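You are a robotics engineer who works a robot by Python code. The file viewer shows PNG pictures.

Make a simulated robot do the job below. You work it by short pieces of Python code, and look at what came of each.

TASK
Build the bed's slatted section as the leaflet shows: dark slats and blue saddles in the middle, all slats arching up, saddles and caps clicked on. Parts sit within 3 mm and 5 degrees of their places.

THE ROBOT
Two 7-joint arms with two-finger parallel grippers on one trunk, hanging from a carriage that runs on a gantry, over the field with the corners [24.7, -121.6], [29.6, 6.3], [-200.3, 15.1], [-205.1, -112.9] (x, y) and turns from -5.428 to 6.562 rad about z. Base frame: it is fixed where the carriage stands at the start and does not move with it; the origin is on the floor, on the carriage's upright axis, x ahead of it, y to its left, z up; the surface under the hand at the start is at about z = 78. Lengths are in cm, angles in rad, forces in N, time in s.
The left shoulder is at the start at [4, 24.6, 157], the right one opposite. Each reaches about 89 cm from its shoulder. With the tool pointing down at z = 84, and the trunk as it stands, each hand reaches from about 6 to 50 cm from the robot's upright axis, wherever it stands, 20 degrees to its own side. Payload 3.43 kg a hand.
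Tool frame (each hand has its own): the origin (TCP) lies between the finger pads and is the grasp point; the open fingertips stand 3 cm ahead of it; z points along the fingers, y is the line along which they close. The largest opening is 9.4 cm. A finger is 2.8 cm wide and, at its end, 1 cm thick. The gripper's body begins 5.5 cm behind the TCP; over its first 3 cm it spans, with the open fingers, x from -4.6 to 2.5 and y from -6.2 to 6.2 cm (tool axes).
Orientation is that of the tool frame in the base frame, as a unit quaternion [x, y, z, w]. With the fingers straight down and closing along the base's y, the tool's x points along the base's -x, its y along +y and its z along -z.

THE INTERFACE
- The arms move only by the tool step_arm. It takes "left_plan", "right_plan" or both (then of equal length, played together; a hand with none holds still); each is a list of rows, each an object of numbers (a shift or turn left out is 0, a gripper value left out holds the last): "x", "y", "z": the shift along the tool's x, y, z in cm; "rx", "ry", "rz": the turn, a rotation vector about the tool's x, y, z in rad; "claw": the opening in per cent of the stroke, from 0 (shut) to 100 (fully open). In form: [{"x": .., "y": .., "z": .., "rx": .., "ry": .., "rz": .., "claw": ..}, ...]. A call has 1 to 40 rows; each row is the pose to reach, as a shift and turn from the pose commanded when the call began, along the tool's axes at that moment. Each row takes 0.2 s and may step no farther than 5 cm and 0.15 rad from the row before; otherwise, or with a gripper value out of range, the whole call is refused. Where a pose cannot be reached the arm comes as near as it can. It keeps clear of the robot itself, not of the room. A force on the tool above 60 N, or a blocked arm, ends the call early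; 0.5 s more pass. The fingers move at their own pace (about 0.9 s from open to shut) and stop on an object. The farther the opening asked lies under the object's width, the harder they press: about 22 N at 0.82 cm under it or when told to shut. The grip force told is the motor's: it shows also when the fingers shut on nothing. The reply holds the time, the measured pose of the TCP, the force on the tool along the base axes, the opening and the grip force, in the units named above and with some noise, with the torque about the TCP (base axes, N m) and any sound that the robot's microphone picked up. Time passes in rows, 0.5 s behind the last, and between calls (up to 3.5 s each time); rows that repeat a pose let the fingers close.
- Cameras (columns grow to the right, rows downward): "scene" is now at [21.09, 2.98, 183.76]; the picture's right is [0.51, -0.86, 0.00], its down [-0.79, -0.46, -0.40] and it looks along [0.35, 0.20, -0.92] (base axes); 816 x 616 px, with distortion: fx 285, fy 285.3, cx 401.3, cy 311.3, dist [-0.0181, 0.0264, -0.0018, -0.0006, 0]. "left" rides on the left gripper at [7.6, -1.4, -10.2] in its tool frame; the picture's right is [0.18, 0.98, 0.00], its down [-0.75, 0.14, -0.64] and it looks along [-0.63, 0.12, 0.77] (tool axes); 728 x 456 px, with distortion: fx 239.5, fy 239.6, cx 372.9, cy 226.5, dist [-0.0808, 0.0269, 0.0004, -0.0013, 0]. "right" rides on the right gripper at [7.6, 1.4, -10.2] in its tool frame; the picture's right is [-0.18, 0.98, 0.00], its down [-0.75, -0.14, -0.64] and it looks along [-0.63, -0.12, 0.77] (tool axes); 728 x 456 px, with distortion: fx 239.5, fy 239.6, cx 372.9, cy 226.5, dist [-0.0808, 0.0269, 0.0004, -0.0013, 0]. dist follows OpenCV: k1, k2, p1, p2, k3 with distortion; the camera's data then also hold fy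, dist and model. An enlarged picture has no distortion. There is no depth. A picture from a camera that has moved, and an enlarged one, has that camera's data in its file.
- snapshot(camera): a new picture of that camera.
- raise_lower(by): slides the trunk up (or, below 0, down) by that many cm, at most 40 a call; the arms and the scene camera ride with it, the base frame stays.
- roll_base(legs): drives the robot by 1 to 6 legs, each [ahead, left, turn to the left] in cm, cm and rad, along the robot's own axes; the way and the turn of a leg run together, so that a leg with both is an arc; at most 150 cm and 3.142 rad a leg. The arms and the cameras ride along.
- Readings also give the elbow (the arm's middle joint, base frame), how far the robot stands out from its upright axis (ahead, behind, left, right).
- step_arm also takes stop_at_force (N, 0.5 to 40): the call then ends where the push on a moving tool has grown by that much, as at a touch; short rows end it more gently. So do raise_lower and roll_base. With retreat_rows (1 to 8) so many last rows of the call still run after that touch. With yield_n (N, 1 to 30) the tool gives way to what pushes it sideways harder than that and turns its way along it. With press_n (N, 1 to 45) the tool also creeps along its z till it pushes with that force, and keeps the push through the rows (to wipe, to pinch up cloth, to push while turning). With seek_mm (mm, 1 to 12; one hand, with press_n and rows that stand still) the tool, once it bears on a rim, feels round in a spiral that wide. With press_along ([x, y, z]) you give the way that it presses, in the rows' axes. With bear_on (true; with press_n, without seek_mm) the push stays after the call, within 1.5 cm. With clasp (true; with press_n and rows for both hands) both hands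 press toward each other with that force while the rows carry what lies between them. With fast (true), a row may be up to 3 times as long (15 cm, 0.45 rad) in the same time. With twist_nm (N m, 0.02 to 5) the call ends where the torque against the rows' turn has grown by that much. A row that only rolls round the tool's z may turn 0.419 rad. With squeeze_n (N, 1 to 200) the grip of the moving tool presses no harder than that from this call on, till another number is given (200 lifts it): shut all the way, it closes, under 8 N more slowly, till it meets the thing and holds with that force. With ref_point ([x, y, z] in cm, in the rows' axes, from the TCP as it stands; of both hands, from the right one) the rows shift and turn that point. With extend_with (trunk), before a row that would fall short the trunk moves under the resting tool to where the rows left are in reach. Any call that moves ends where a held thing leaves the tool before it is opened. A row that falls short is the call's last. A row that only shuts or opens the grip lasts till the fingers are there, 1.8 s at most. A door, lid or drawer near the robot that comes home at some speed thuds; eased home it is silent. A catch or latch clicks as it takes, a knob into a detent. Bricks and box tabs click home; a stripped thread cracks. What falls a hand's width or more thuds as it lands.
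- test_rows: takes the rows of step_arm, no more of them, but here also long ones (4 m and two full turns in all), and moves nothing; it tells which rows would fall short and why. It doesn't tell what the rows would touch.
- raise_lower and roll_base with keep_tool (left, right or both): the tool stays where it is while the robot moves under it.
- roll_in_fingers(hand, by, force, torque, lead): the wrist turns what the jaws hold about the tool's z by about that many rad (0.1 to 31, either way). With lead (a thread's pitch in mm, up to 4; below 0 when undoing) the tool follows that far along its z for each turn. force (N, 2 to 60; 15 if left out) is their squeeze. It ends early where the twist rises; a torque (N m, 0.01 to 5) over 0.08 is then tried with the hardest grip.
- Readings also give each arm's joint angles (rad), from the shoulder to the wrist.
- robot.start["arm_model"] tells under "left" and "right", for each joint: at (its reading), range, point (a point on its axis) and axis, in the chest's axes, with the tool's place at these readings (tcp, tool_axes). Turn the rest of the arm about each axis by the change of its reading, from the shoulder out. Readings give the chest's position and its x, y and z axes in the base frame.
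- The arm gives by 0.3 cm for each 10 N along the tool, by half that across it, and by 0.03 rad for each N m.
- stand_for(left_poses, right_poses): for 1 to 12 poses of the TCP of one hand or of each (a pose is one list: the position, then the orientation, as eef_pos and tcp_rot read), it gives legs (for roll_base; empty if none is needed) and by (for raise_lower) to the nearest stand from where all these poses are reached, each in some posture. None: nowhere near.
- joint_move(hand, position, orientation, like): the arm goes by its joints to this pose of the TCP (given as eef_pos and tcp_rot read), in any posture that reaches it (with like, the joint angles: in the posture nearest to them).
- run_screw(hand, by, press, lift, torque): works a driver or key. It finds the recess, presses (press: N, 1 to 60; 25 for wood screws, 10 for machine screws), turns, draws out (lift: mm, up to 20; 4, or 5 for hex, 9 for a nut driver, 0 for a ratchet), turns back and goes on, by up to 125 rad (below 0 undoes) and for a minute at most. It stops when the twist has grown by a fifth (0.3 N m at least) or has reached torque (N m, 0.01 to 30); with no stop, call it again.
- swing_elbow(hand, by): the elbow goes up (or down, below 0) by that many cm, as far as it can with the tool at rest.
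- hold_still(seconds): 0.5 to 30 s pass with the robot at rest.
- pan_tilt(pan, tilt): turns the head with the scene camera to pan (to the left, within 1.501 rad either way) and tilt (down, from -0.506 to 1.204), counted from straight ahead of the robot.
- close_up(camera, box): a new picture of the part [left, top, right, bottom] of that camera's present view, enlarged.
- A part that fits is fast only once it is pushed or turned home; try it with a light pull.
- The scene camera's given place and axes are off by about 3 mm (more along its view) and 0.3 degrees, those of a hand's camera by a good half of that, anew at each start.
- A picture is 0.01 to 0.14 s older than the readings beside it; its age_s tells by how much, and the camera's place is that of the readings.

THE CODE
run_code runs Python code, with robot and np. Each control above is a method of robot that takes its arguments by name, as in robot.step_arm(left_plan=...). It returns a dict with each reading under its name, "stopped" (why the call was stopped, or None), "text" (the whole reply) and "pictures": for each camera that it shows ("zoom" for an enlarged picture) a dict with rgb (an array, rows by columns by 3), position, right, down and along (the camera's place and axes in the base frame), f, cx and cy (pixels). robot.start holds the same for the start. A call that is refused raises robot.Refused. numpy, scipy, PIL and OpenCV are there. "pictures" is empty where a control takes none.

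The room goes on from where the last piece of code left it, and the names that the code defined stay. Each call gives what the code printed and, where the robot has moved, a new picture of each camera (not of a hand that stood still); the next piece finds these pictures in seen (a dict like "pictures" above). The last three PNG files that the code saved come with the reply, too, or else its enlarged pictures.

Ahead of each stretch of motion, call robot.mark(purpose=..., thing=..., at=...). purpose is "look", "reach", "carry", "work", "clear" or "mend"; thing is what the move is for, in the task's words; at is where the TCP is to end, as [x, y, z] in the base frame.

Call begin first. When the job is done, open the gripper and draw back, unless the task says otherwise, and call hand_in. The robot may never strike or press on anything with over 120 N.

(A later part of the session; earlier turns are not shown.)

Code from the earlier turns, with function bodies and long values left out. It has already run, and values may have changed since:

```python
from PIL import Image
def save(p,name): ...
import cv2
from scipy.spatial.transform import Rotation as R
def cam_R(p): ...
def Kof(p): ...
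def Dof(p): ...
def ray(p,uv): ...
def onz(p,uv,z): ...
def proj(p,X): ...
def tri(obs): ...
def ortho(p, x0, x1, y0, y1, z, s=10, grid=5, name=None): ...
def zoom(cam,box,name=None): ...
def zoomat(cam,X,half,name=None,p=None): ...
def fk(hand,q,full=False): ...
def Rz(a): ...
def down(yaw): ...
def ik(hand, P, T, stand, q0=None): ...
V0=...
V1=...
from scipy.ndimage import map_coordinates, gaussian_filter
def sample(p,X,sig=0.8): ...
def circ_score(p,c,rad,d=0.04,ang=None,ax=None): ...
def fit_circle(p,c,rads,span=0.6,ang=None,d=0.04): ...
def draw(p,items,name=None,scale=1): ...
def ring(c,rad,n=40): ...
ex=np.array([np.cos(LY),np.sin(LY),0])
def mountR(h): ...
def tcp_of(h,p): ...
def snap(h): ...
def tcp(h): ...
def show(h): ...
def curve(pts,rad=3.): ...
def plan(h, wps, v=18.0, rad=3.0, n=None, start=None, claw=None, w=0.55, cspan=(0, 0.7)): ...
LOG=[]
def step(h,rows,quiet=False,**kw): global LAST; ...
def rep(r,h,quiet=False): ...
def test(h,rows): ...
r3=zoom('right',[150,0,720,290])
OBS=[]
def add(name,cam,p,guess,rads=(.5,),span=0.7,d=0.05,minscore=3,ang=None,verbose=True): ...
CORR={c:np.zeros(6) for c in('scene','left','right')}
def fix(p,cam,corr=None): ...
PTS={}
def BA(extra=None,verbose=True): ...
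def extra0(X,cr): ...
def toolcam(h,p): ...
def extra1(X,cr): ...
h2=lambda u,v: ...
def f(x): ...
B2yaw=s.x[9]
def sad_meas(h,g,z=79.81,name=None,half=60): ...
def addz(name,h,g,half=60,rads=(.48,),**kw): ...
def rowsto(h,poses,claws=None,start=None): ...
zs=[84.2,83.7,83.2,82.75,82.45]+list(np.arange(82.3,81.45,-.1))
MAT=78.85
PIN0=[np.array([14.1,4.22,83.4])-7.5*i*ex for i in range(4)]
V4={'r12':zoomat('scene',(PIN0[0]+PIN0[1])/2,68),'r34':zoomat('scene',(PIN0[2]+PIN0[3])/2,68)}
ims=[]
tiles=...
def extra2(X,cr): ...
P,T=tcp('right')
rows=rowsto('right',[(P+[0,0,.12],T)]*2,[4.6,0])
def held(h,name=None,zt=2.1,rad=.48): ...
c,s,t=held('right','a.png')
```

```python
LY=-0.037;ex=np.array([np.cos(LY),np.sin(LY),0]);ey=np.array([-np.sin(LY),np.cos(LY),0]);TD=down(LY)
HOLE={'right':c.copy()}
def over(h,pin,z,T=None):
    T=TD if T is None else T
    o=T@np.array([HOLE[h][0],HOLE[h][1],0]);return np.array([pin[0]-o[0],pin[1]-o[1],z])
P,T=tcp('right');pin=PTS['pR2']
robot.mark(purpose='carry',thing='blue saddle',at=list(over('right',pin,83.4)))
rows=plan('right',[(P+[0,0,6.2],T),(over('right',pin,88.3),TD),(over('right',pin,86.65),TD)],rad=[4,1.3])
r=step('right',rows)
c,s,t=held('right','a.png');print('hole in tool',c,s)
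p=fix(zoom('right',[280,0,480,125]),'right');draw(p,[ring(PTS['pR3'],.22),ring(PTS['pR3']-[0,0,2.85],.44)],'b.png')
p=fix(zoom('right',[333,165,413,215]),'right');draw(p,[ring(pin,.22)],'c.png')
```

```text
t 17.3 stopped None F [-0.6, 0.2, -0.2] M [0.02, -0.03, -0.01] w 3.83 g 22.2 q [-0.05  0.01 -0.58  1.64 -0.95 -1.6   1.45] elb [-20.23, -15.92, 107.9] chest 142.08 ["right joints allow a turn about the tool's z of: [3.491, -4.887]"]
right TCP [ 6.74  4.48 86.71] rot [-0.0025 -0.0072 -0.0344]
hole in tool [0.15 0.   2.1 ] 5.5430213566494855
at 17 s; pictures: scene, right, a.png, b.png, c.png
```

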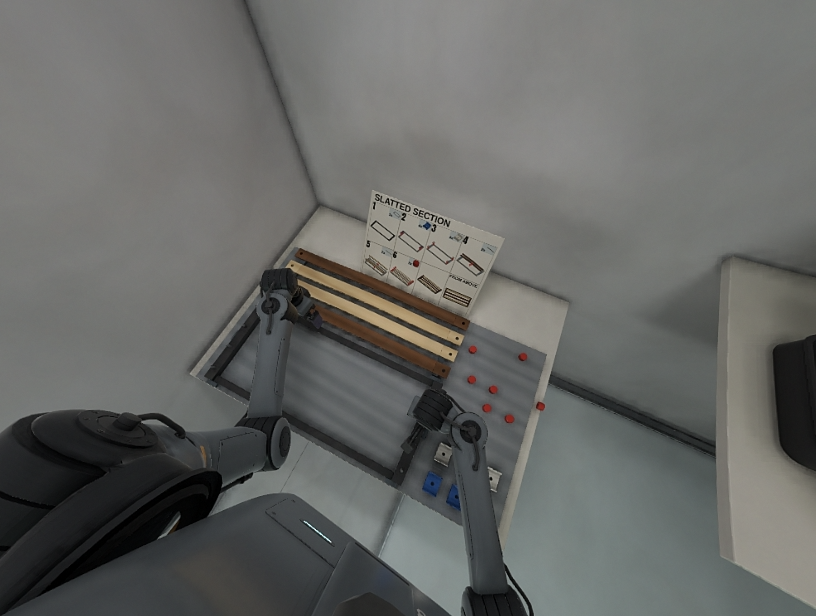

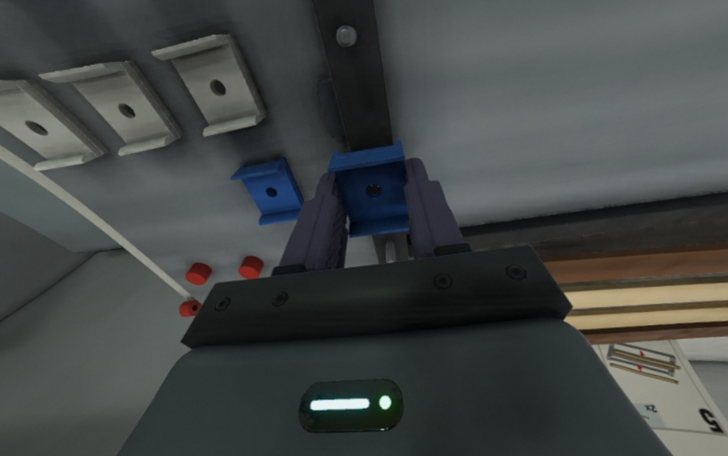

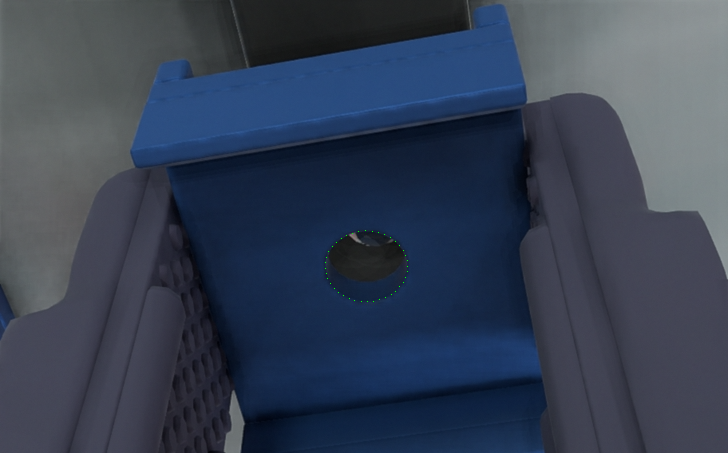

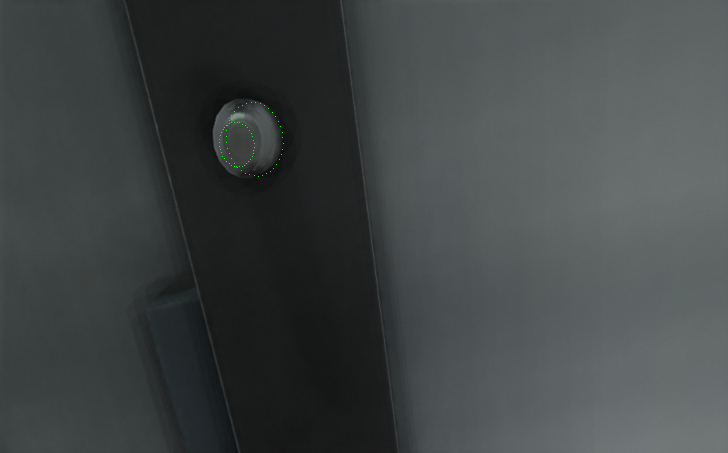

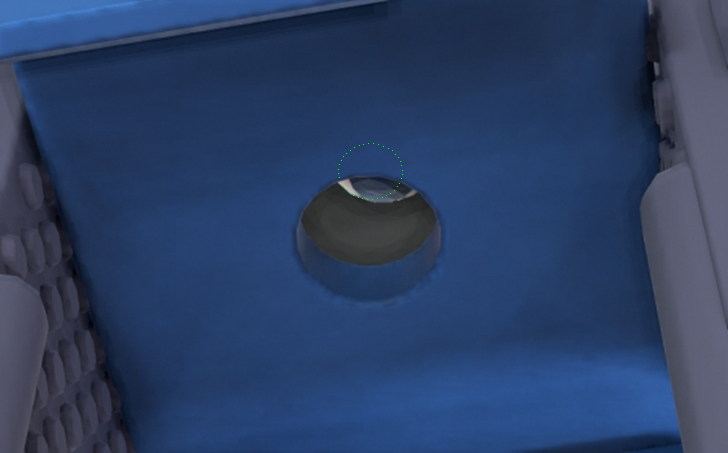

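```python
pin=PTS['pR2']+[0,.03,0]
zs=[86.4,86.1,85.75,85.3,84.85,84.45,84.15]+list(np.arange(83.95,82.9,-.15))
rows=rowsto('right',[(over('right',pin,z),TD) for z in zs])
r=step('right',rows,stop_at_force=8)
c,s,t=held('right','a.png');print('hole in tool',c,s)
```

```text
t 20.1 stopped stopped in row 12 (right hand): the force on the tool changed by as much as was asked; the commanded pose now lies on the row's line, as far along as the tool got F [-0.1, 0.7, 0.5] M [-0.07, 0.01, 0.0] w 3.83 g 21.6 q [ 0.03  0.07 -0.68  1.54 -0.96 -1.48  1.55] elb [-17.87, -17.65, 108.12] chest 142.07 ["right joints allow a turn about the tool's z of: [3.491, -6.283]", 'heard: snap', "stopped in row 12 (right hand): the force on the tool changed by as much as was asked; the commanded pose now lies on the row's line, as far along as the tool got"]
right TCP [ 6.62  4.44 83.88] rot [ 0.0024  0.001  -0.036 ]
hole in tool [-0.05 -0.02  2.1 ] 4.731219953327243
at 20 s; pictures: scene, right, a.png
```

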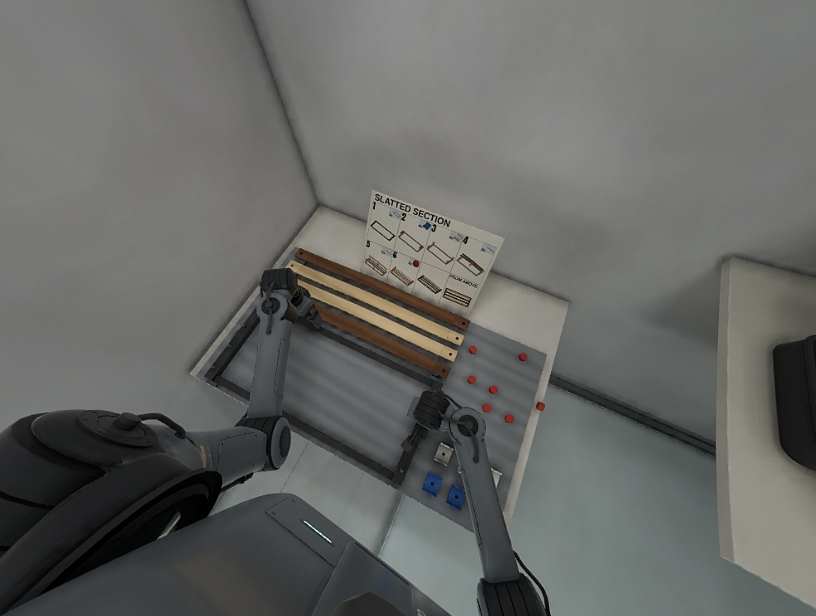

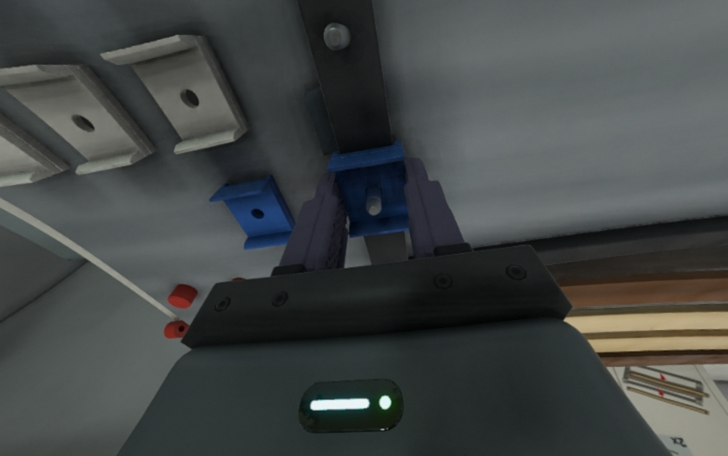

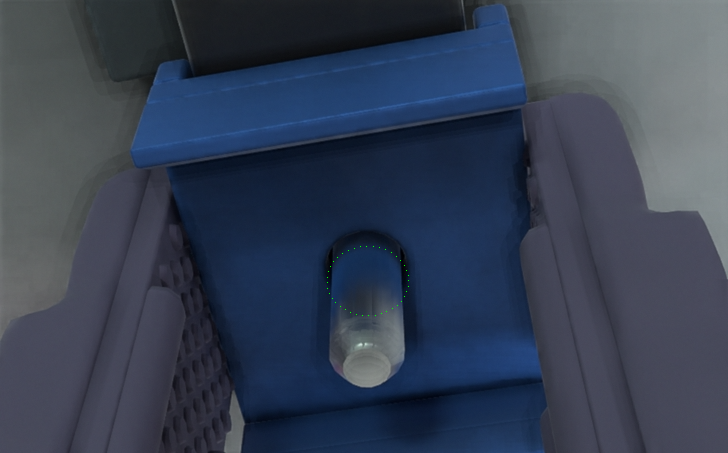

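```python
P,T=tcp('right');robot.mark(purpose='work',thing='blue saddle',at=list(P))
st=(P,T)
r=step('right',[dict(z=.25),dict(z=.5),dict(z=.5),dict(z=.5)])
r=step('right',[dict(z=-.35),dict(z=-.65),dict(z=-.65),dict(z=-.65)])
```

```text
t 21.0 stopped None F [-4.4, -0.2, 14.3] M [-0.17, 0.15, -0.03] w 3.83 g 21.7 q [ 0.03  0.07 -0.68  1.53 -0.95 -1.48  1.55] elb [-17.86, -17.84, 108.08] chest 142.09 ["right joints allow a turn about the tool's z of: [3.491, -6.283]"]
right TCP [ 6.63  4.44 83.88] rot [ 0.0018  0.0015 -0.0357]
t 22.2 stopped None F [-0.5, 0.3, 0.4] M [-0.02, 0.0, 0.03] w 3.83 g 21.8 q [ 0.03  0.07 -0.67  1.54 -0.96 -1.49  1.54] elb [-17.9, -17.74, 108.34] chest 142.08 ["right joints allow a turn about the tool's z of: [3.491, -6.283]", 'heard: pop']
right TCP [ 6.78  4.63 83.96] rot [ 0.0041  0.0015 -0.0358]
at 22 s; pictures: scene
```

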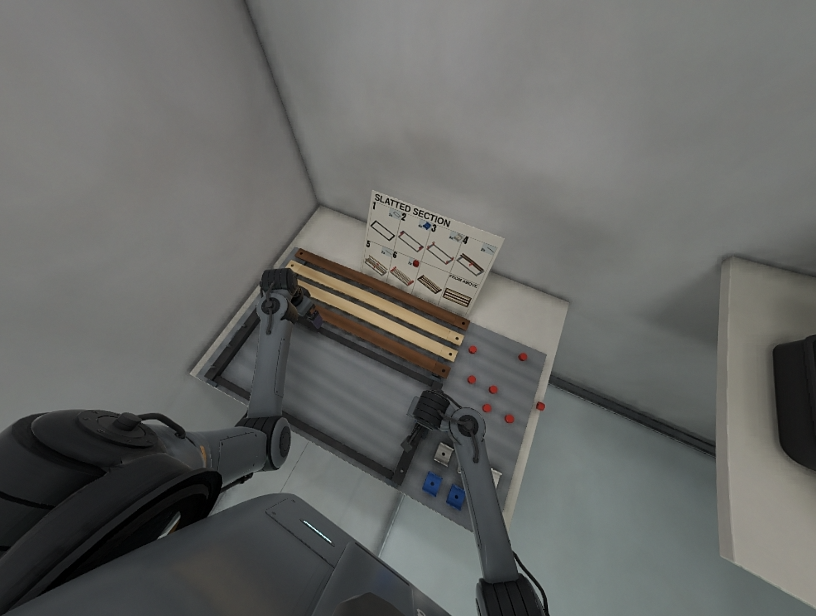

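```python
print(r['text'])
p=fix(zoom('right',[270,0,490,250]),'right');draw(p,[ring(PTS['pR3'],.22),ring(PTS['pR2'],.22)],'a.png')
c,s,t=held('right','b.png')
p=fix(zoomat('scene',PTS['pR4'],68),'scene');draw(p,[ring(PTS['pR4'],.22),ring(PTS['pR1'],.22)],'c.png')
```

```text
clock: 22.2
left_eef_pos: [19.16, 50.19, 88.2]
left_tcp_rot: [0.06, 0.998, 0.001, 0.0]
left_wrist_force: [0.5, 0.6, -0.3]
left_mean force: [0.12, -0.03, -0.1]
left_moment: [0.01, 0.02, 0.03]
left_width: 9.41
left_gripper_force: 0.0
left_joint angles: [-0.012, -0.007, 0.604, 1.646, 0.019, -1.634, -0.623]
left_elbow: [-12.88, 33.16, 108.2]
right_eef_pos: [6.77, 4.68, 84.11]
right_tcp_rot: [0.019, 1.0, 0.002, -0.001]
right_wrist_force: [-0.5, 0.3, 0.4]
right_mean force: [-0.4, -0.23, -0.74]
right_moment: [-0.02, 0.0, 0.03]
right_width: 3.83
right_gripper_force: 21.8
right_joint angles: [0.026, 0.065, -0.672, 1.543, -0.958, -1.485, 1.541]
right_elbow: [-17.9, -17.74, 108.34]
right joints allow a turn about the tool's z of: [3.491, -6.283]
trunk travel left (down, up): [-57.4, 20.7]
robot x, y, heading: [-22.11, 7.62, -0.123]
stands out: [41.3, 9.4, 53.1, 32.0]
chest position: [-22.12, 7.97, 142.08]
chest axes: [[0.9926, -0.1216, 0.0], [0.1216, 0.9926, -0.0001], [0.0, 0.0001, 1.0]]
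head pan, tilt: [0.531, 1.157]
heard: pop
at 22 s; pictures: a.png, b.png, c.png
```

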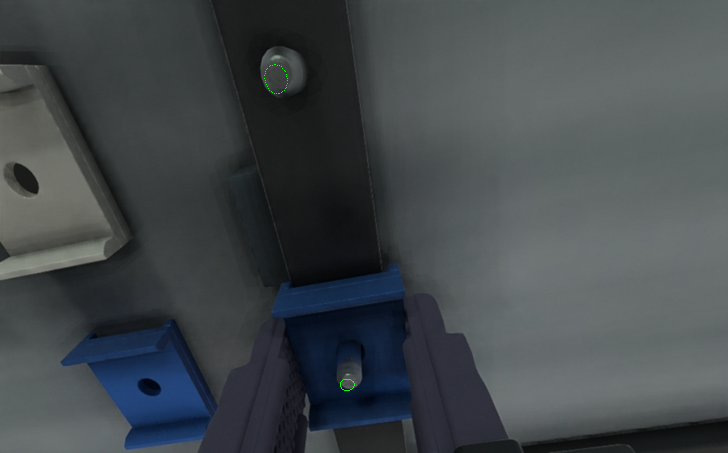

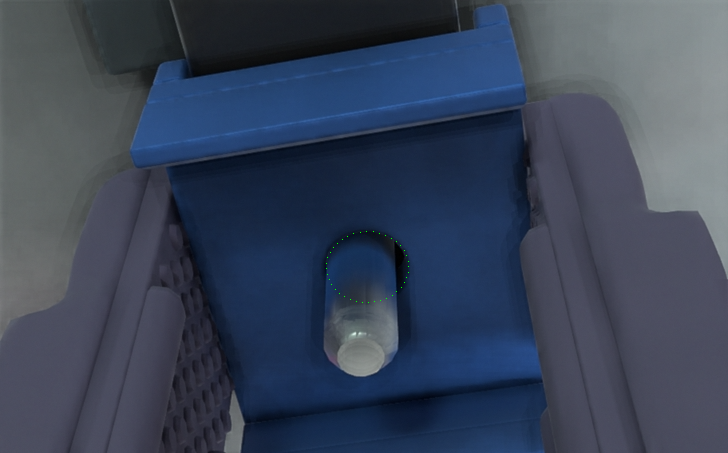

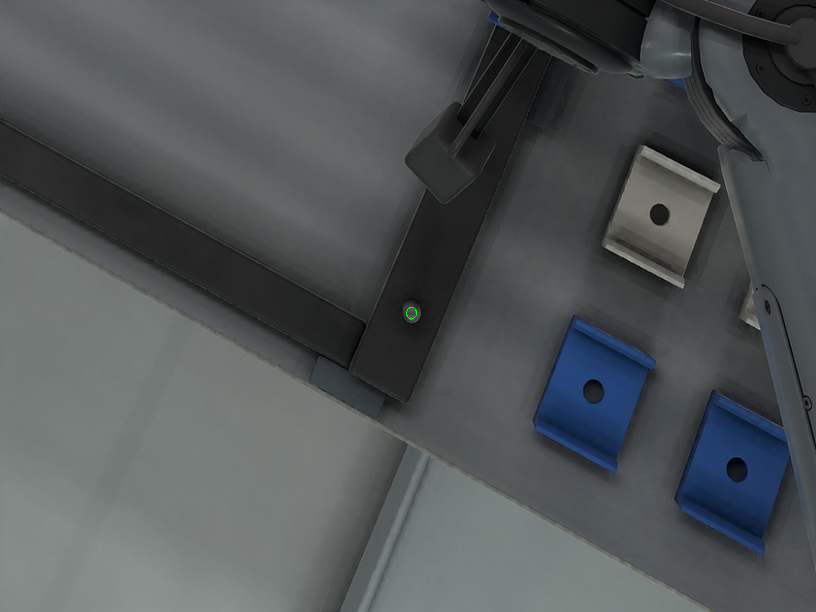

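```python
robot.mark(purpose='mend',thing='blue saddle',at=[6.66,4.48,83.88])
xy=(6.66,4.48)
zs=[84.3,84.8,85.1,85.1,84.8,84.45,84.2,84.0]+list(np.arange(83.85,82.8,-.15))
rows=rowsto('right',[((*xy,z),TD) for z in zs])
r=step('right',rows,stop_at_force=20)
print(r.get('right_mean force'))
```

```text
t 25.9 stopped stopped in row 15 (right hand): the force on the tool changed by as much as was asked; the commanded pose now lies on the row's line, as far along as the tool got F [1.6, 0.8, 0.1] M [-0.01, -0.02, -0.04] w 3.83 g 21.5 q [ 0.03  0.07 -0.69  1.54 -0.94 -1.48  1.54] elb [-17.74, -17.87, 108.24] chest 142.06 ["right joints allow a turn about the tool's z of: [3.491, -6.283]", 'heard: snap', "stopped in row 15 (right hand): the force on the tool changed by as much as was asked; the commanded pose now lies on the row's line, as far along as the tool got"]
right TCP [ 6.73  4.45 83.8 ] rot [-0.0001 -0.0037 -0.036 ]
None
at 26 s; pictures: scene
```

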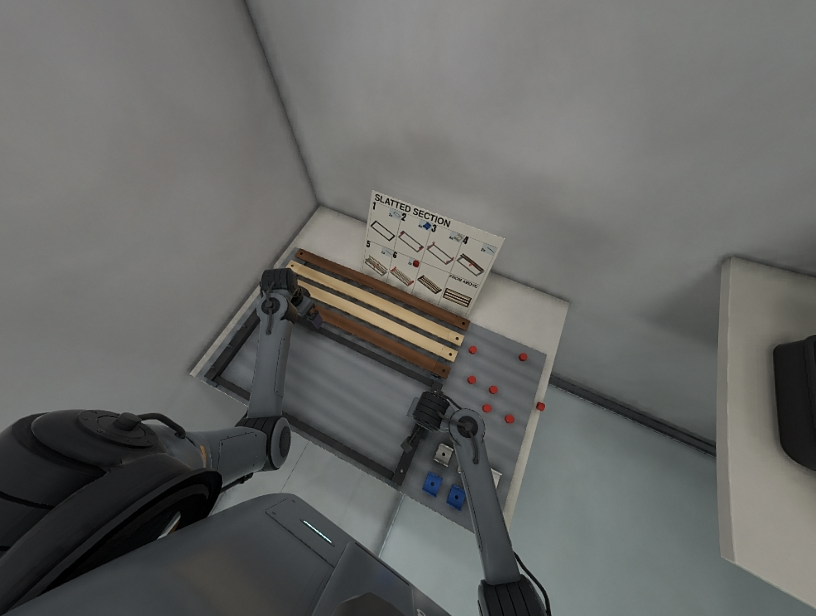

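```python
robot.mark(purpose='work',thing='blue saddle',at=[6.7,4.45,83.9])
r=step('right',[dict(z=-.07),dict(z=-.14),dict(z=-.14),dict(z=-.14)]);print(r.get('right_mean force'))
```

```text
t 26.7 stopped None F [0.4, 1.4, -0.7] M [0.04, 0.0, 0.01] w 3.83 g 21.3 q [ 0.02  0.06 -0.66  1.54 -0.95 -1.5   1.53] elb [-18.07, -17.39, 108.01] chest 142.09 ["right joints allow a turn about the tool's z of: [3.491, -6.283]", 'heard: pop']
right TCP [ 6.63  4.52 84.03] rot [-0.0013  0.0045 -0.0369]
[0.06, 2.13, -0.9]
at 27 s; pictures: scene
```

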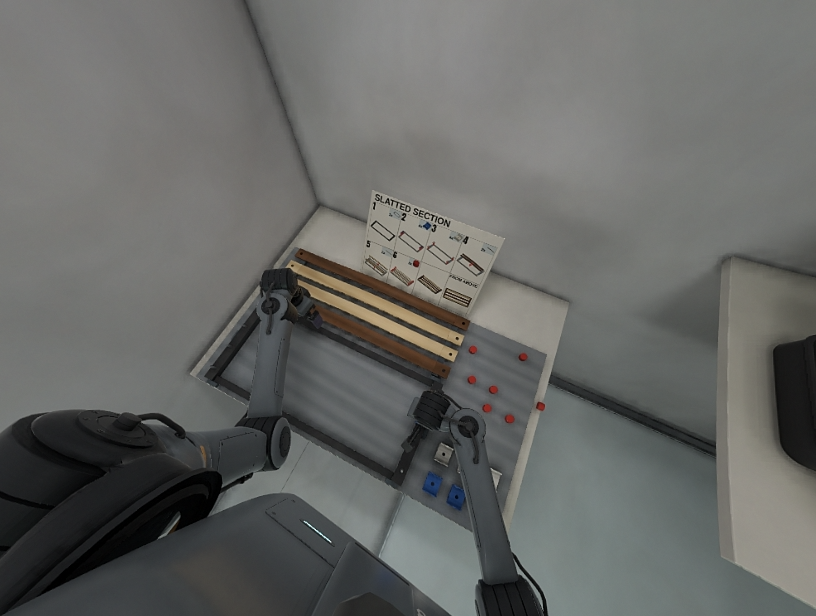

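```python
print(r['right_eef_pos'])
p3=fix(r3,'right');pin=PTS['pR2']
# side view from the earlier picture: rail edges and pin foot
im=Image.fromarray((255*(p3['rgb']/255.)**.55).astype('uint8')).crop((480,0,728,340)).resize((744,1020),Image.BICUBIC);im.save('a.png')
pn=fix(zoom('right',[270,0,450,170]),'right')
Image.fromarray((255*(pn['rgb']/255.)**.55).astype('uint8')).save('b.png')
def edge_profile(p,z,x,half=2.5):
    ys=np.arange(-half,half,.01);X=np.array([[pin[0],pin[1],z]])[None]+np.arange(x-.6,x+.6,.05)[:,None,None]*ex+ys[None,:,None]*ey
    v=sample(p,X).mean((0,2));g=np.abs(np.gradient(v));return ys,v,g
from scipy.signal import find_peaks
for z in(80.85,81.35):
    for n,p,x in(('now',pn,-5),('side',p3,-2.5),('side',p3,3),('scene',fix(V4['r34'],'scene'),-11.5)):
        ys,v,g=edge_profile(p,z,x);pk,_=find_peaks(g,height=g.max()*.2,distance=8);print(z,n,ys[pk],g[pk])
```

```text
[6.66, 4.49, 84.12]
80.85 now [-1.46  1.59  1.68  1.85  1.99] [3.7  3.35 1.03 0.93 0.91]
80.85 side [-2.38  1.79] [2.52 5.21]
80.85 side [1.79] [4.07]
80.85 scene [-2.32 -1.86 -1.51  1.46  1.87  2.34] [0.71 0.98 2.03 3.04 0.81 0.68]
81.35 now [-2.35 -1.35  1.58  1.67  1.83  1.97] [0.87 3.82 3.36 1.08 0.94 0.97]
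81.35 side [1.24] [5.49]
81.35 side [1.24] [4.32]
81.35 scene [-2.29 -1.83 -1.48  1.47  1.87  2.34] [0.72 1.   2.04 3.03 0.82 0.69]
at 27 s; pictures: a.png, b.png
```

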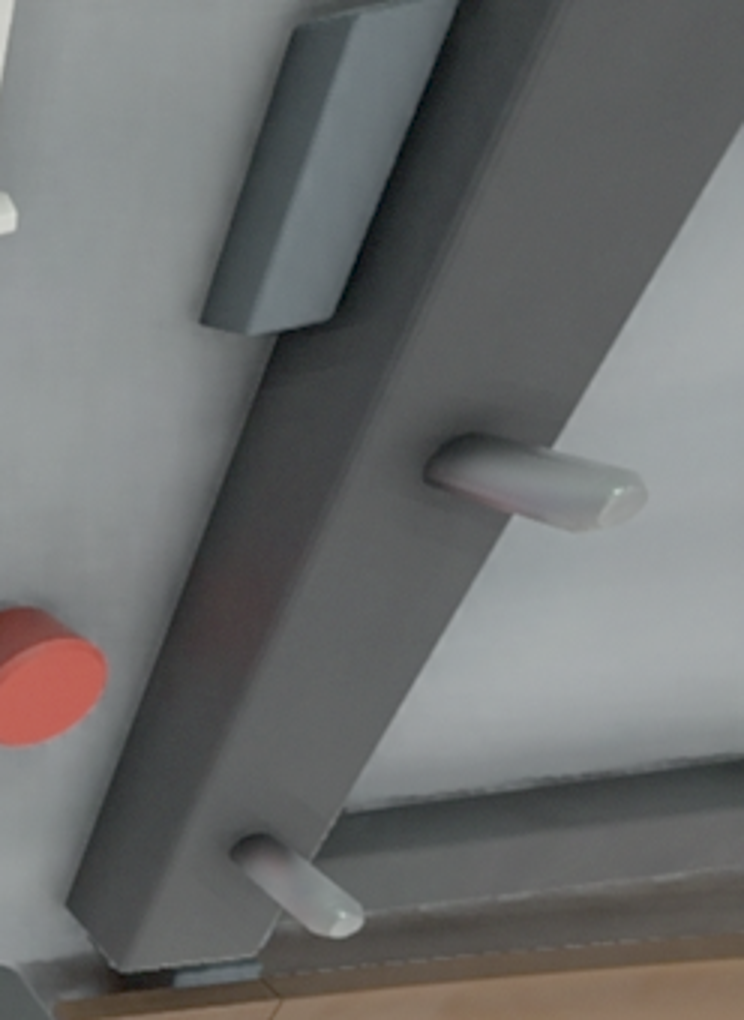

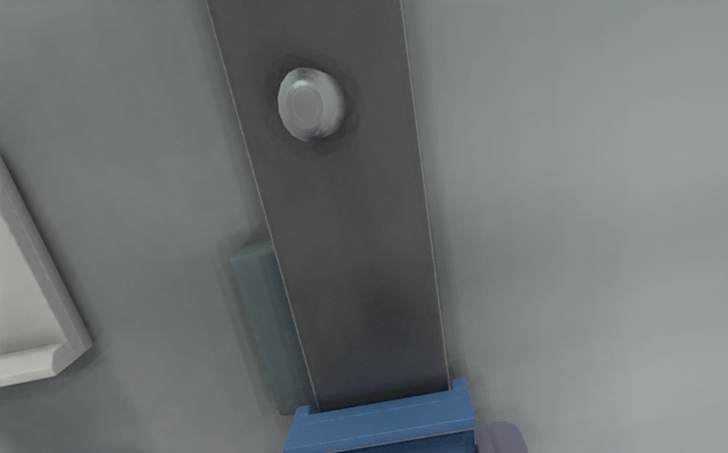

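```python
robot.mark(purpose='mend',thing='blue saddle',at=[6.68,4.46,83.85])
xy=(6.68,4.46)
zs=[84.4,84.9,85.2,85.2,84.85,84.5,84.25,84.05]+list(np.arange(83.9,82.8,-.15))
rows=rowsto('right',[((*xy,z),TD) for z in zs])
r=step('right',rows,stop_at_force=20)
robot.mark(purpose='work',thing='blue saddle',at=[6.68,4.46,83.85])
def pulltest(h,inc=.04,nmax=5,need=1.3,axis=None):
    for i in range(nmax):
        r=robot.step_arm(**{h+'_plan':[dict(z=-inc)]*3});F=r[h+'_mean force'];snd=[l for l in r['text'].split('\n') if l.startswith('heard')]
        print('  pull',i+1,F,tcp(h)[0],snd)
        if snd: return False
        if F[2]<-need: return True
    return None
print(pulltest('right'))
```

```text
t 30.1 stopped stopped in row 15 (right hand): the force on the tool changed by as much as was asked; the commanded pose now lies on the row's line, as far along as the tool got F [-0.8, 1.9, 1.0] M [0.04, 0.0, 0.02] w 3.83 g 21.8 q [ 0.03  0.07 -0.68  1.55 -0.93 -1.48  1.53] elb [-18.12, -17.87, 108.07] chest 142.06 ["right joints allow a turn about the tool's z of: [3.491, -6.283]", 'heard: snap', "stopped in row 15 (right hand): the force on the tool changed by as much as was asked; the commanded pose now lies on the row's line, as far along as the tool got"]
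right TCP [ 6.67  4.54 83.87] rot [ 0.0033 -0.0003 -0.0354]
  pull 1 [1.88, 3.48, -3.6] [ 6.67  4.54 83.86] []
True
at 31 s; pictures: scene
```

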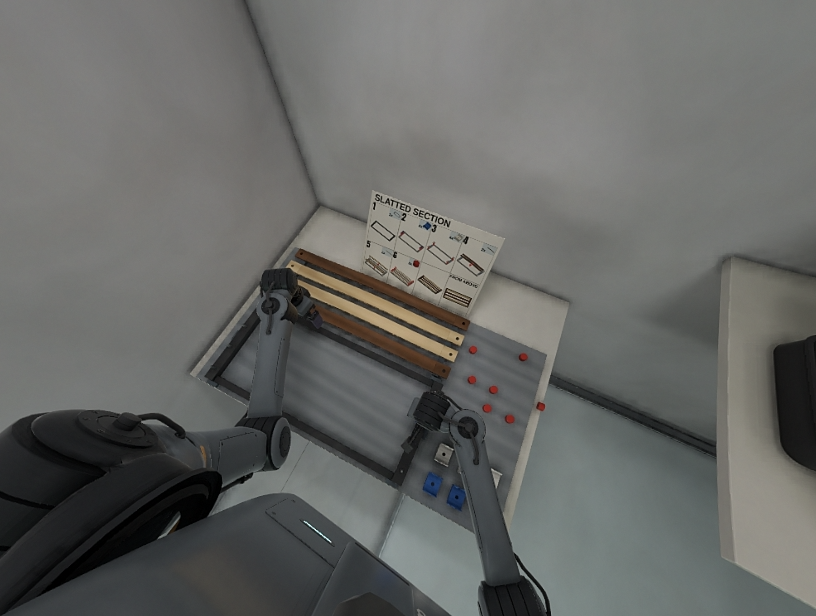

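```python
def opener(w): return [dict(claw=w/9.4*100)]
def leave_to(h,g,T=None,zh=84.6,w=5.4,zup=88.0,via=(),v=18.,wend=None,thing=None,done=None):
    T=TD if T is None else T
    P,T0=tcp(h)
    if done:
        robot.mark(purpose='clear',thing=done,at=list(P));robot.step_arm(**{h+'_plan':opener(w)});P,T0=tcp(h)
    if thing: robot.mark(purpose='reach',thing=thing,at=[g[0],g[1],zh])
    wps=[((P[0],P[1],zup),T0)]+list(via)+[((g[0],g[1],max(zup-1,zh+1.5)),T),((g[0],g[1],zh),T)]
    rows=plan(h,wps,rad=[1.8]+[8]*len(via)+[2.5],v=v,start=(P,T0),claw=None if wend is None else(w,wend),cspan=(.3,.8))
    return step(h,rows)
r=leave_to('right',PTS['b4'],thing='blue saddle',done='blue saddle')
c,s,p=sad_meas('right',PTS['b4'],z=79.87,name='a.png');print(c,s,PTS['b4'])
p=fix(zoomat('scene',PTS['pR2'],68),'scene');save(p,'b.png')
```

```text
t 35.3 stopped None F [0.1, 0.2, 0.0] M [0.05, -0.01, -0.02] w 5.41 g 0.1 q [-0.4   0.58 -0.56  2.04 -0.88 -1.28  1.53] elb [-32.16, -33.04, 114.17] chest 142.21 ["right joints allow a turn about the tool's z of: [3.84, -5.934]"]
right TCP [ -8.65 -11.05  84.72] rot [-0.0045  0.0008 -0.0373]
[ -8.57 -10.88  79.87] 8.804163363388996 [ -8.48 -10.96  79.86]
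at 35 s; pictures: scene, right, a.png, b.png
```

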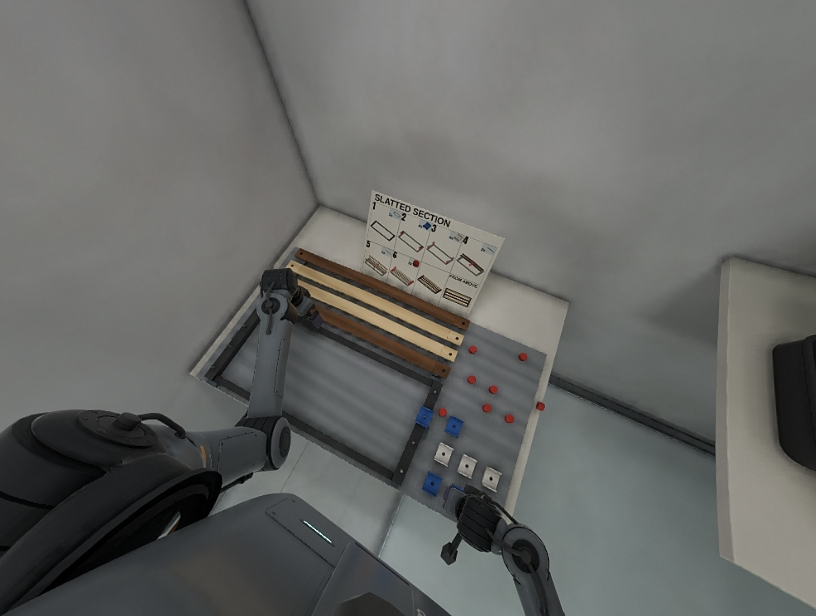

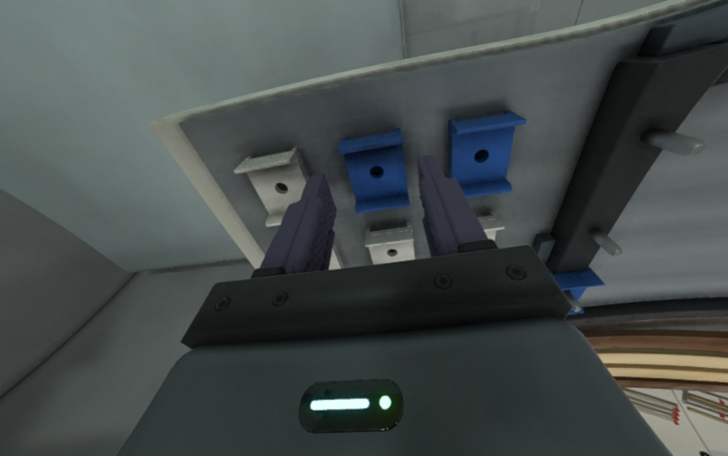

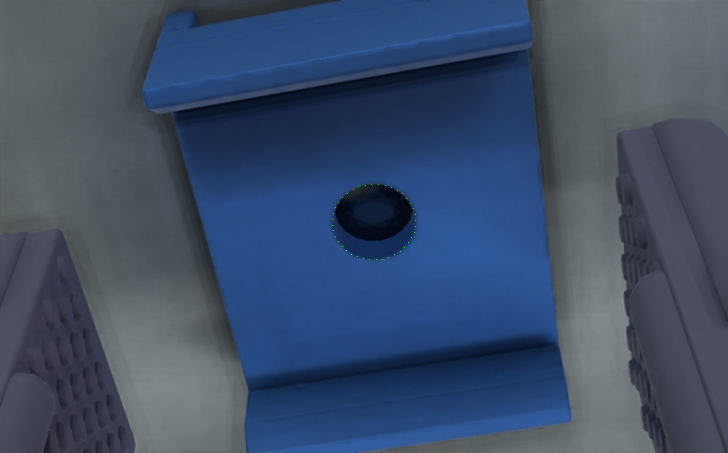

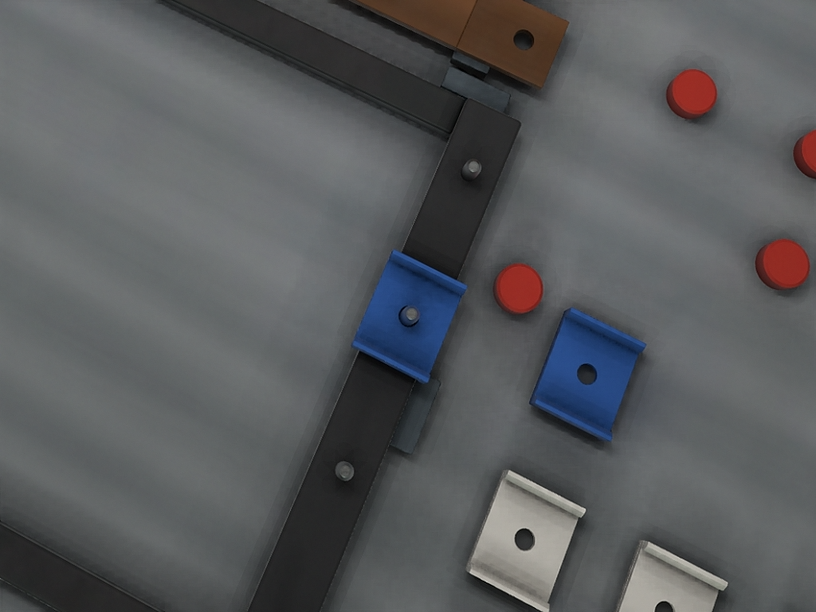

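```python
def sounds(r): return [l for l in r['text'].split('\n') if l.startswith('heard')]
def leave_to(h,g,T=None,zh=84.6,w=5.4,zup=88.0,via=(),v=18.,wend=None,thing=None,done=None):
    T=TD if T is None else T
    P,T0=tcp(h)
    if done:
        robot.mark(purpose='clear',thing=done,at=list(P));r=robot.step_arm(**{h+'_plan':opener(w)});print('opened',r[h+'_width'],sounds(r));P,T0=tcp(h)
    if thing: robot.mark(purpose='reach',thing=thing,at=[g[0],g[1],zh])
    wps=[((P[0],P[1],zup),T0)]+list(via)+[((g[0],g[1],max(zup-1,zh+1.5)),T),((g[0],g[1],zh),T)]
    rows=plan(h,wps,rad=[1.8]+[8]*len(via)+[2.5],v=v,start=(P,T0),claw=None if wend is None else(w,wend),cspan=(.3,.8))
    return step(h,rows)
def grab(h,c,T,z,thing,v=8.,**kw):
    robot.mark(purpose='reach',thing=thing,at=[c[0],c[1],z])
    P,T0=tcp(h)
    rows=plan(h,[((c[0],c[1],max(z+1.2,P[2]-.8)),T),((c[0],c[1],z),T)],v=v,rad=.5,start=(P,T0))
    rows.append(dict(rows[-1],claw=0))
    return step(h,rows,**kw)
def carry(h,pin,thing,zh=86.65,zup=88.3,via=(),v=18.,T=None):
    T=TD if T is None else T
    P,T0=tcp(h);robot.mark(purpose='carry',thing=thing,at=list(over(h,pin,83.85,T)))
    rows=plan(h,[((P[0],P[1],zup),T0)]+list(via)+[(over(h,pin,zup,T),T),(over(h,pin,zh,T),T)],rad=[2.5]+[8]*len(via)+[1.3],v=v,start=(P,T0))
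    return step(h,rows)
r=grab('right',(-8.54,-10.9),TD,82.0,'blue saddle')
P,T=tcp('right');zt=P[2]-79.87
c,s,t=held('right',zt=zt);print('hole',c,s);HOLE['right']=c
assert 3.6<r['right_width']<4.0 and abs(c[0])<.4 and abs(c[1])<.15
pin=PTS['pR3']
r=carry('right',pin,'blue saddle',zh=83.7+zt+.85)
c,s,t=held('right',zt=zt);print('hole',c,s)
p=fix(zoom('right',[280,0,480,125]),'right');draw(p,[ring(PTS['pR4'],.22)],'b.png')
p=fix(zoom('right',[333,165,413,215]),'right');draw(p,[ring(pin,.22)],'c.png')
```

```text
t 37.5 stopped None F [1.0, 0.2, 0.3] M [-0.05, -0.02, 0.05] w 3.84 g 21.8 q [-0.32  0.64 -0.71  1.96 -0.7  -1.22  1.47] elb [-29.94, -34.78, 114.03] chest 142.21 ["right joints allow a turn about the tool's z of: [3.665, -5.934]"]
right TCP [ -8.53 -10.92  82.05] rot [-0.0038  0.     -0.0375]
hole [0.15 0.   2.18] 7.098855489669556
t 39.9 stopped None F [-0.5, 0.4, 0.0] M [0.0, 0.03, 0.0] w 3.84 g 22.0 q [-0.17  0.12 -0.69  1.79 -0.97 -1.6   1.58] elb [-24.58, -18.58, 108.24] chest 142.18 ["right joints allow a turn about the tool's z of: [3.142, -4.887]"]
right TCP [-0.69  4.82 86.76] rot [-0.0011 -0.0019 -0.0345]
hole [0.15 0.   2.18] 5.112950844901573
at 40 s; pictures: scene, right, b.png, c.png
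```

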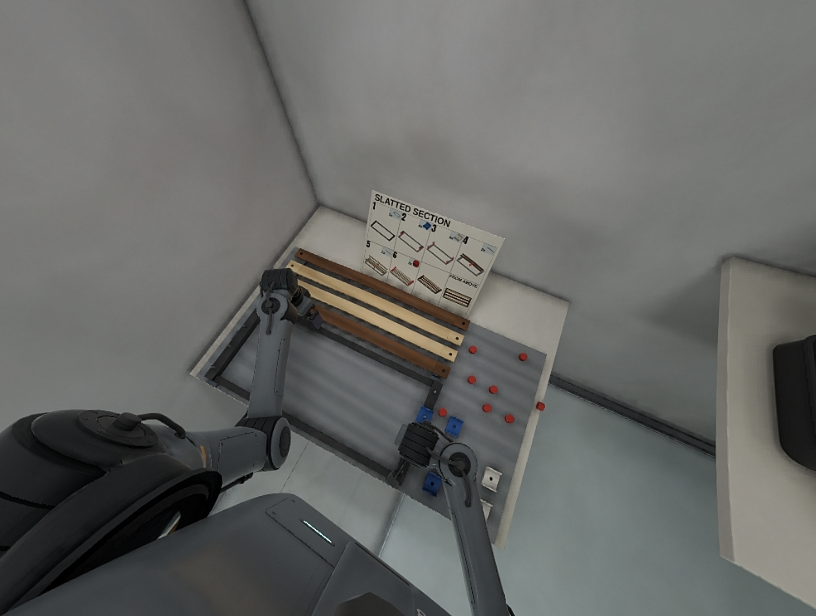

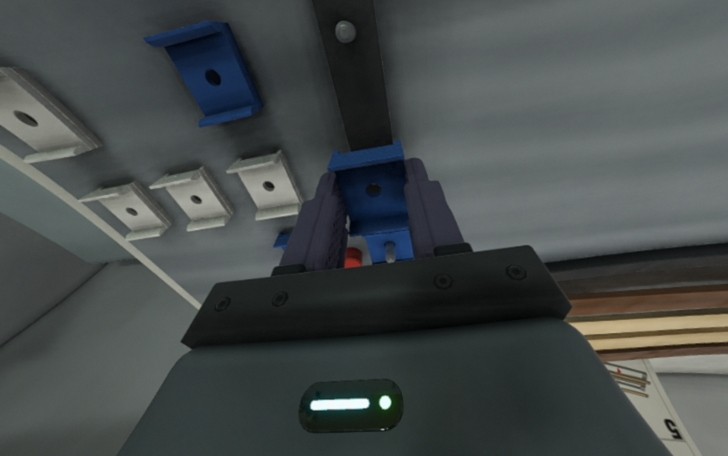

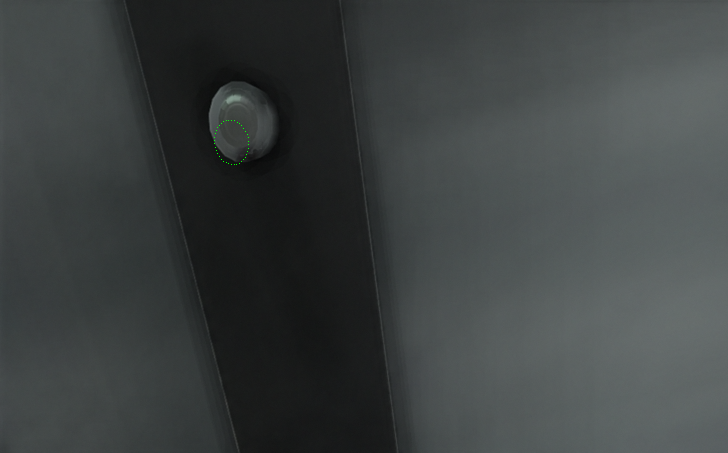

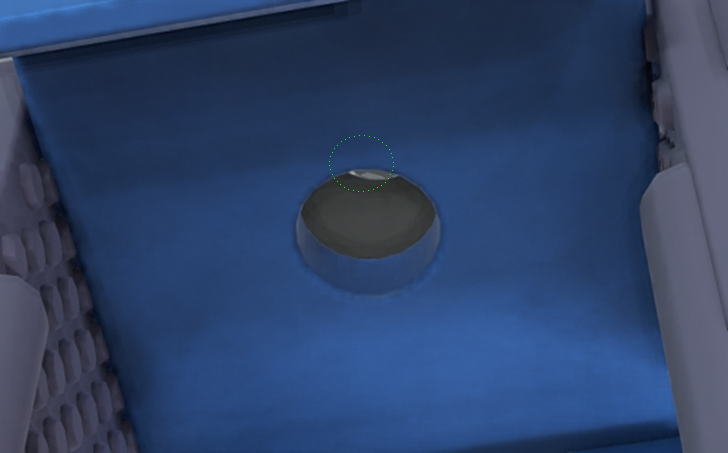

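```python
def pin_meas(h,g,name=None,half=60,span=.45):
    p=fix(zoomat(h,g,half),h)
    c,rad,s=fit_circle(p,g,(.22,),span=span,d=.025)
    # silhouette of the full-width shoulder just under the taper
    if name: draw(p,[ring(c,rad)],name)
    return c,s
def seat(h,pin,zt,thing,force=15,T=None):
    T=TD if T is None else T
    zseat=81.75+zt
    P,T0=tcp(h);robot.mark(purpose='work',thing=thing,at=list(over(h,pin,zseat,T)))
    zs=[P[2]-.15,P[2]-.45,P[2]-.8]+list(np.linspace(P[2]-1.25,zseat+.25,4))+list(np.arange(zseat+.05,zseat-1.1,-.15))
    r=step(h,rowsto(h,[(over(h,pin,z,T),T) for z in zs],start=(P,T0)),stop_at_force=force)
    return r
c,s=pin_meas('right',PTS['pR4'],'a.png');d=c-PTS['pR4'];print(d,s)
assert np.linalg.norm(d-[-.15,.07,0])<.08
r=seat('right',PTS['pR3']+d*.85,zt,'blue saddle')
if any('snap' in x for x in sounds(r)): print(pulltest('right',inc=.03))
```

```text
[-0.26  0.01  0.  ] 6.466290717340478
Traceback (most recent call last):
  File "code39", line 16, in <module>
    assert np.linalg.norm(d-[-.15,.07,0])<.08
           ^^^^^^^^^^^^^^^^^^^^^^^^^^^^^^^^^^
AssertionError
at 40 s; pictures: a.png
```

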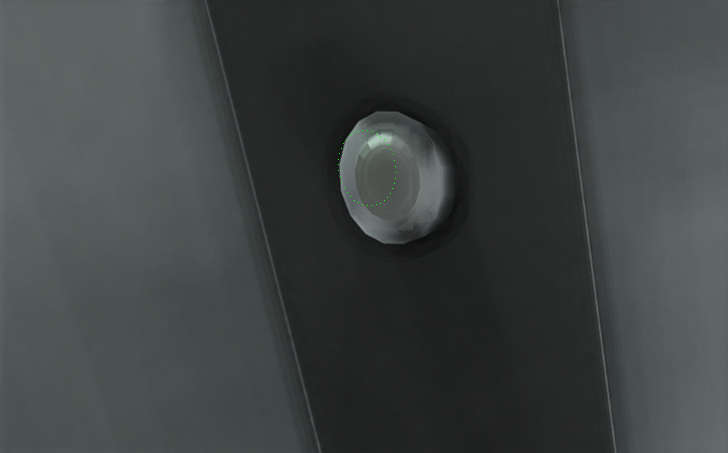

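```python
def hull_pts(p,rings,n=64):
    uv=proj(p,np.vstack([ring(c,rr,48) for c,rr in rings])).astype('float32')
    H=cv2.convexHull(uv)[:,0,:].astype(float);H=np.vstack([H,H[:1]]);s=np.r_[0,np.cumsum(np.linalg.norm(np.diff(H,axis=0),axis=1))]
    t=np.linspace(0,s[-1],n,endpoint=False);Q=np.stack([np.interp(t,s,H[:,0]),np.interp(t,s,H[:,1])],1)
    tg=np.roll(Q,-1,0)-np.roll(Q,1,0);N=np.stack([tg[:,1],-tg[:,0]],1);N/=np.linalg.norm(N,axis=1)[:,None]
    if np.mean(np.sum(N*(Q-Q.mean(0)),1))<0:N=-N
    return Q,N
def samp2(p,uv,sig=0.8):
    key='_g%g'%sig
    if key not in p: p[key]=gaussian_filter(np.asarray(p['rgb']).astype(float),(sig,sig,0))
    sh=uv.shape[:-1];uv=uv.reshape(-1,2)
    return np.stack([map_coordinates(p[key][...,c],[uv[:,1],uv[:,0]],order=1,mode='nearest') for c in range(3)],-1).reshape(sh+(3,))
def fit_hull(p,g,shape,span=.45,dpx=2.5,feat=None):
    # shape: list of (dz,radius); returns the xy-shift of g that fits the outline best
    c=np.array(g,float)
    for st,sp in((.04,span),(.01,.05)):
        Q,N=hull_pts(p,[(c+[0,0,dz],rr) for dz,rr in shape]);u0=proj(p,c)[0];J=np.stack([proj(p,c+[.1,0,0])[0]-u0,proj(p,c+[0,.1,0])[0]-u0],1)*10
        gg=np.arange(-sp,sp+1e-6,st);G=np.stack(np.meshgrid(gg,gg,indexing='ij'),-1).reshape(-1,2);sh=(G@J.T)[:,None,:]
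        a=samp2(p,Q[None]+sh+N*dpx);b=samp2(p,Q[None]+sh-N*dpx)
        dv=np.linalg.norm(a-b,axis=-1) if feat is None else np.maximum(feat(b)-feat(a),0)
        s=np.sqrt(dv).mean(1);i=s.argmax();c=c+[G[i,0],G[i,1],0]
    return c,s[i],hull_pts(p,[(c+[0,0,dz],rr) for dz,rr in shape])[0]
def drawuv(p,Q,name,gam=.7):
    im=(255*(np.asarray(p['rgb'])/255.)**gam).astype('uint8').copy()
    for u,v in Q: cv2.circle(im,(int(round(u)),int(round(v))),0,(0,255,0),-1)
    if name:Image.fromarray(im).save(name)
    return im
def pin_meas(h,g,name=None,half=60,span=.45,depth=2.45):
    p=fix(zoomat(h,np.array(g)-[0,0,1],half),h)
    c,s,Q=fit_hull(p,g,[(0,.24),(-.4,.44),(-depth,.44)],span)
    if name: drawuv(p,np.vstack([Q,proj(p,ring(c,.22))]),name)
    return c,s
c,s=pin_meas('right',PTS['pR4'],'a.png');d=c-PTS['pR4'];print(d,s)
if np.linalg.norm(d-[-.15,.07,0])<.08:
    r=seat('right',PTS['pR3']+d*.85,zt,'blue saddle')
    if any('snap' in x for x in sounds(r)): print(pulltest('right',inc=.03))
```

```text
[-0.15  0.17  0.  ] 5.976980349924538
at 40 s; pictures: a.png
```

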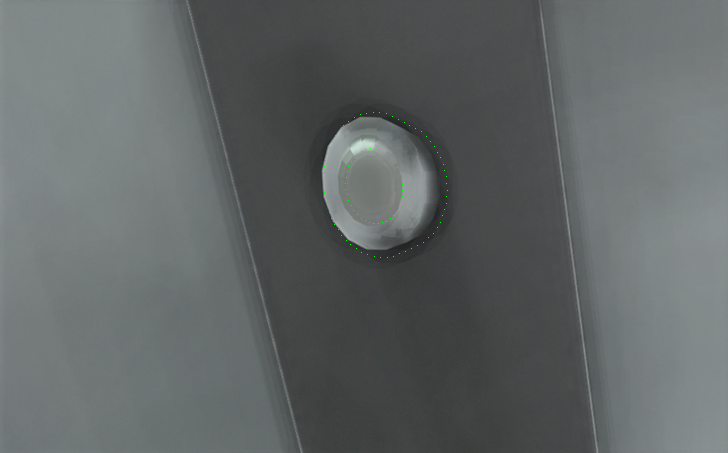

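```python
def pin_meas(h,g,name=None,half=60,span=.45,depth=2.45):
    p=fix(zoomat(h,np.array(g)-[0,0,1],half),h)
    c,s,Q=fit_hull(p,g,[(0,.22),(-.4,.40),(-depth,.40)],span)
    if name: drawuv(p,np.vstack([Q,proj(p,ring(c,.2))]),name)
    return c,s
c,s=pin_meas('right',PTS['pR4'],'a.png');d=c-PTS['pR4'];print(d,s)
if np.linalg.norm(d-[-.15,.09,0])<.08:
    r=seat('right',PTS['pR3']+d*.85,zt,'blue saddle')
    if any('snap' in x for x in sounds(r)): print(pulltest('right',inc=.03))
```

```text
[-0.17  0.12  0.  ] 9.360129822802467
t 43.1 stopped stopped in row 13 (right hand): the force on the tool changed by as much as was asked; the commanded pose now lies on the row's line, as far along as the tool got F [-0.2, -0.6, 0.2] M [-0.07, 0.03, 0.04] w 3.84 g 22.2 q [-0.07  0.18 -0.81  1.7  -0.95 -1.48  1.69] elb [-21.77, -20.73, 108.41] chest 142.17 ["right joints allow a turn about the tool's z of: [3.665, -6.283]", 'heard: snap', "stopped in row 13 (right hand): the force on the tool changed by as much as was asked; the commanded pose now lies on the row's line, as far along as the tool got"]
right TCP [-0.95  4.84 84.  ] rot [-0.0061 -0.0009 -0.0353]
  pull 1 [-1.0, -2.15, 0.78] [-0.95  4.84 84.  ] []
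  pull 2 [-1.3, -2.51, 1.03] [-0.95  4.84 84.  ] []
  pull 3 [-1.11, -2.02, 0.45] [-0.95  4.84 84.  ] []
  pull 4 [-0.82, -2.45, -2.69] [-0.94  4.85 84.  ] []
True
at 46 s; pictures: scene, right, a.png
```

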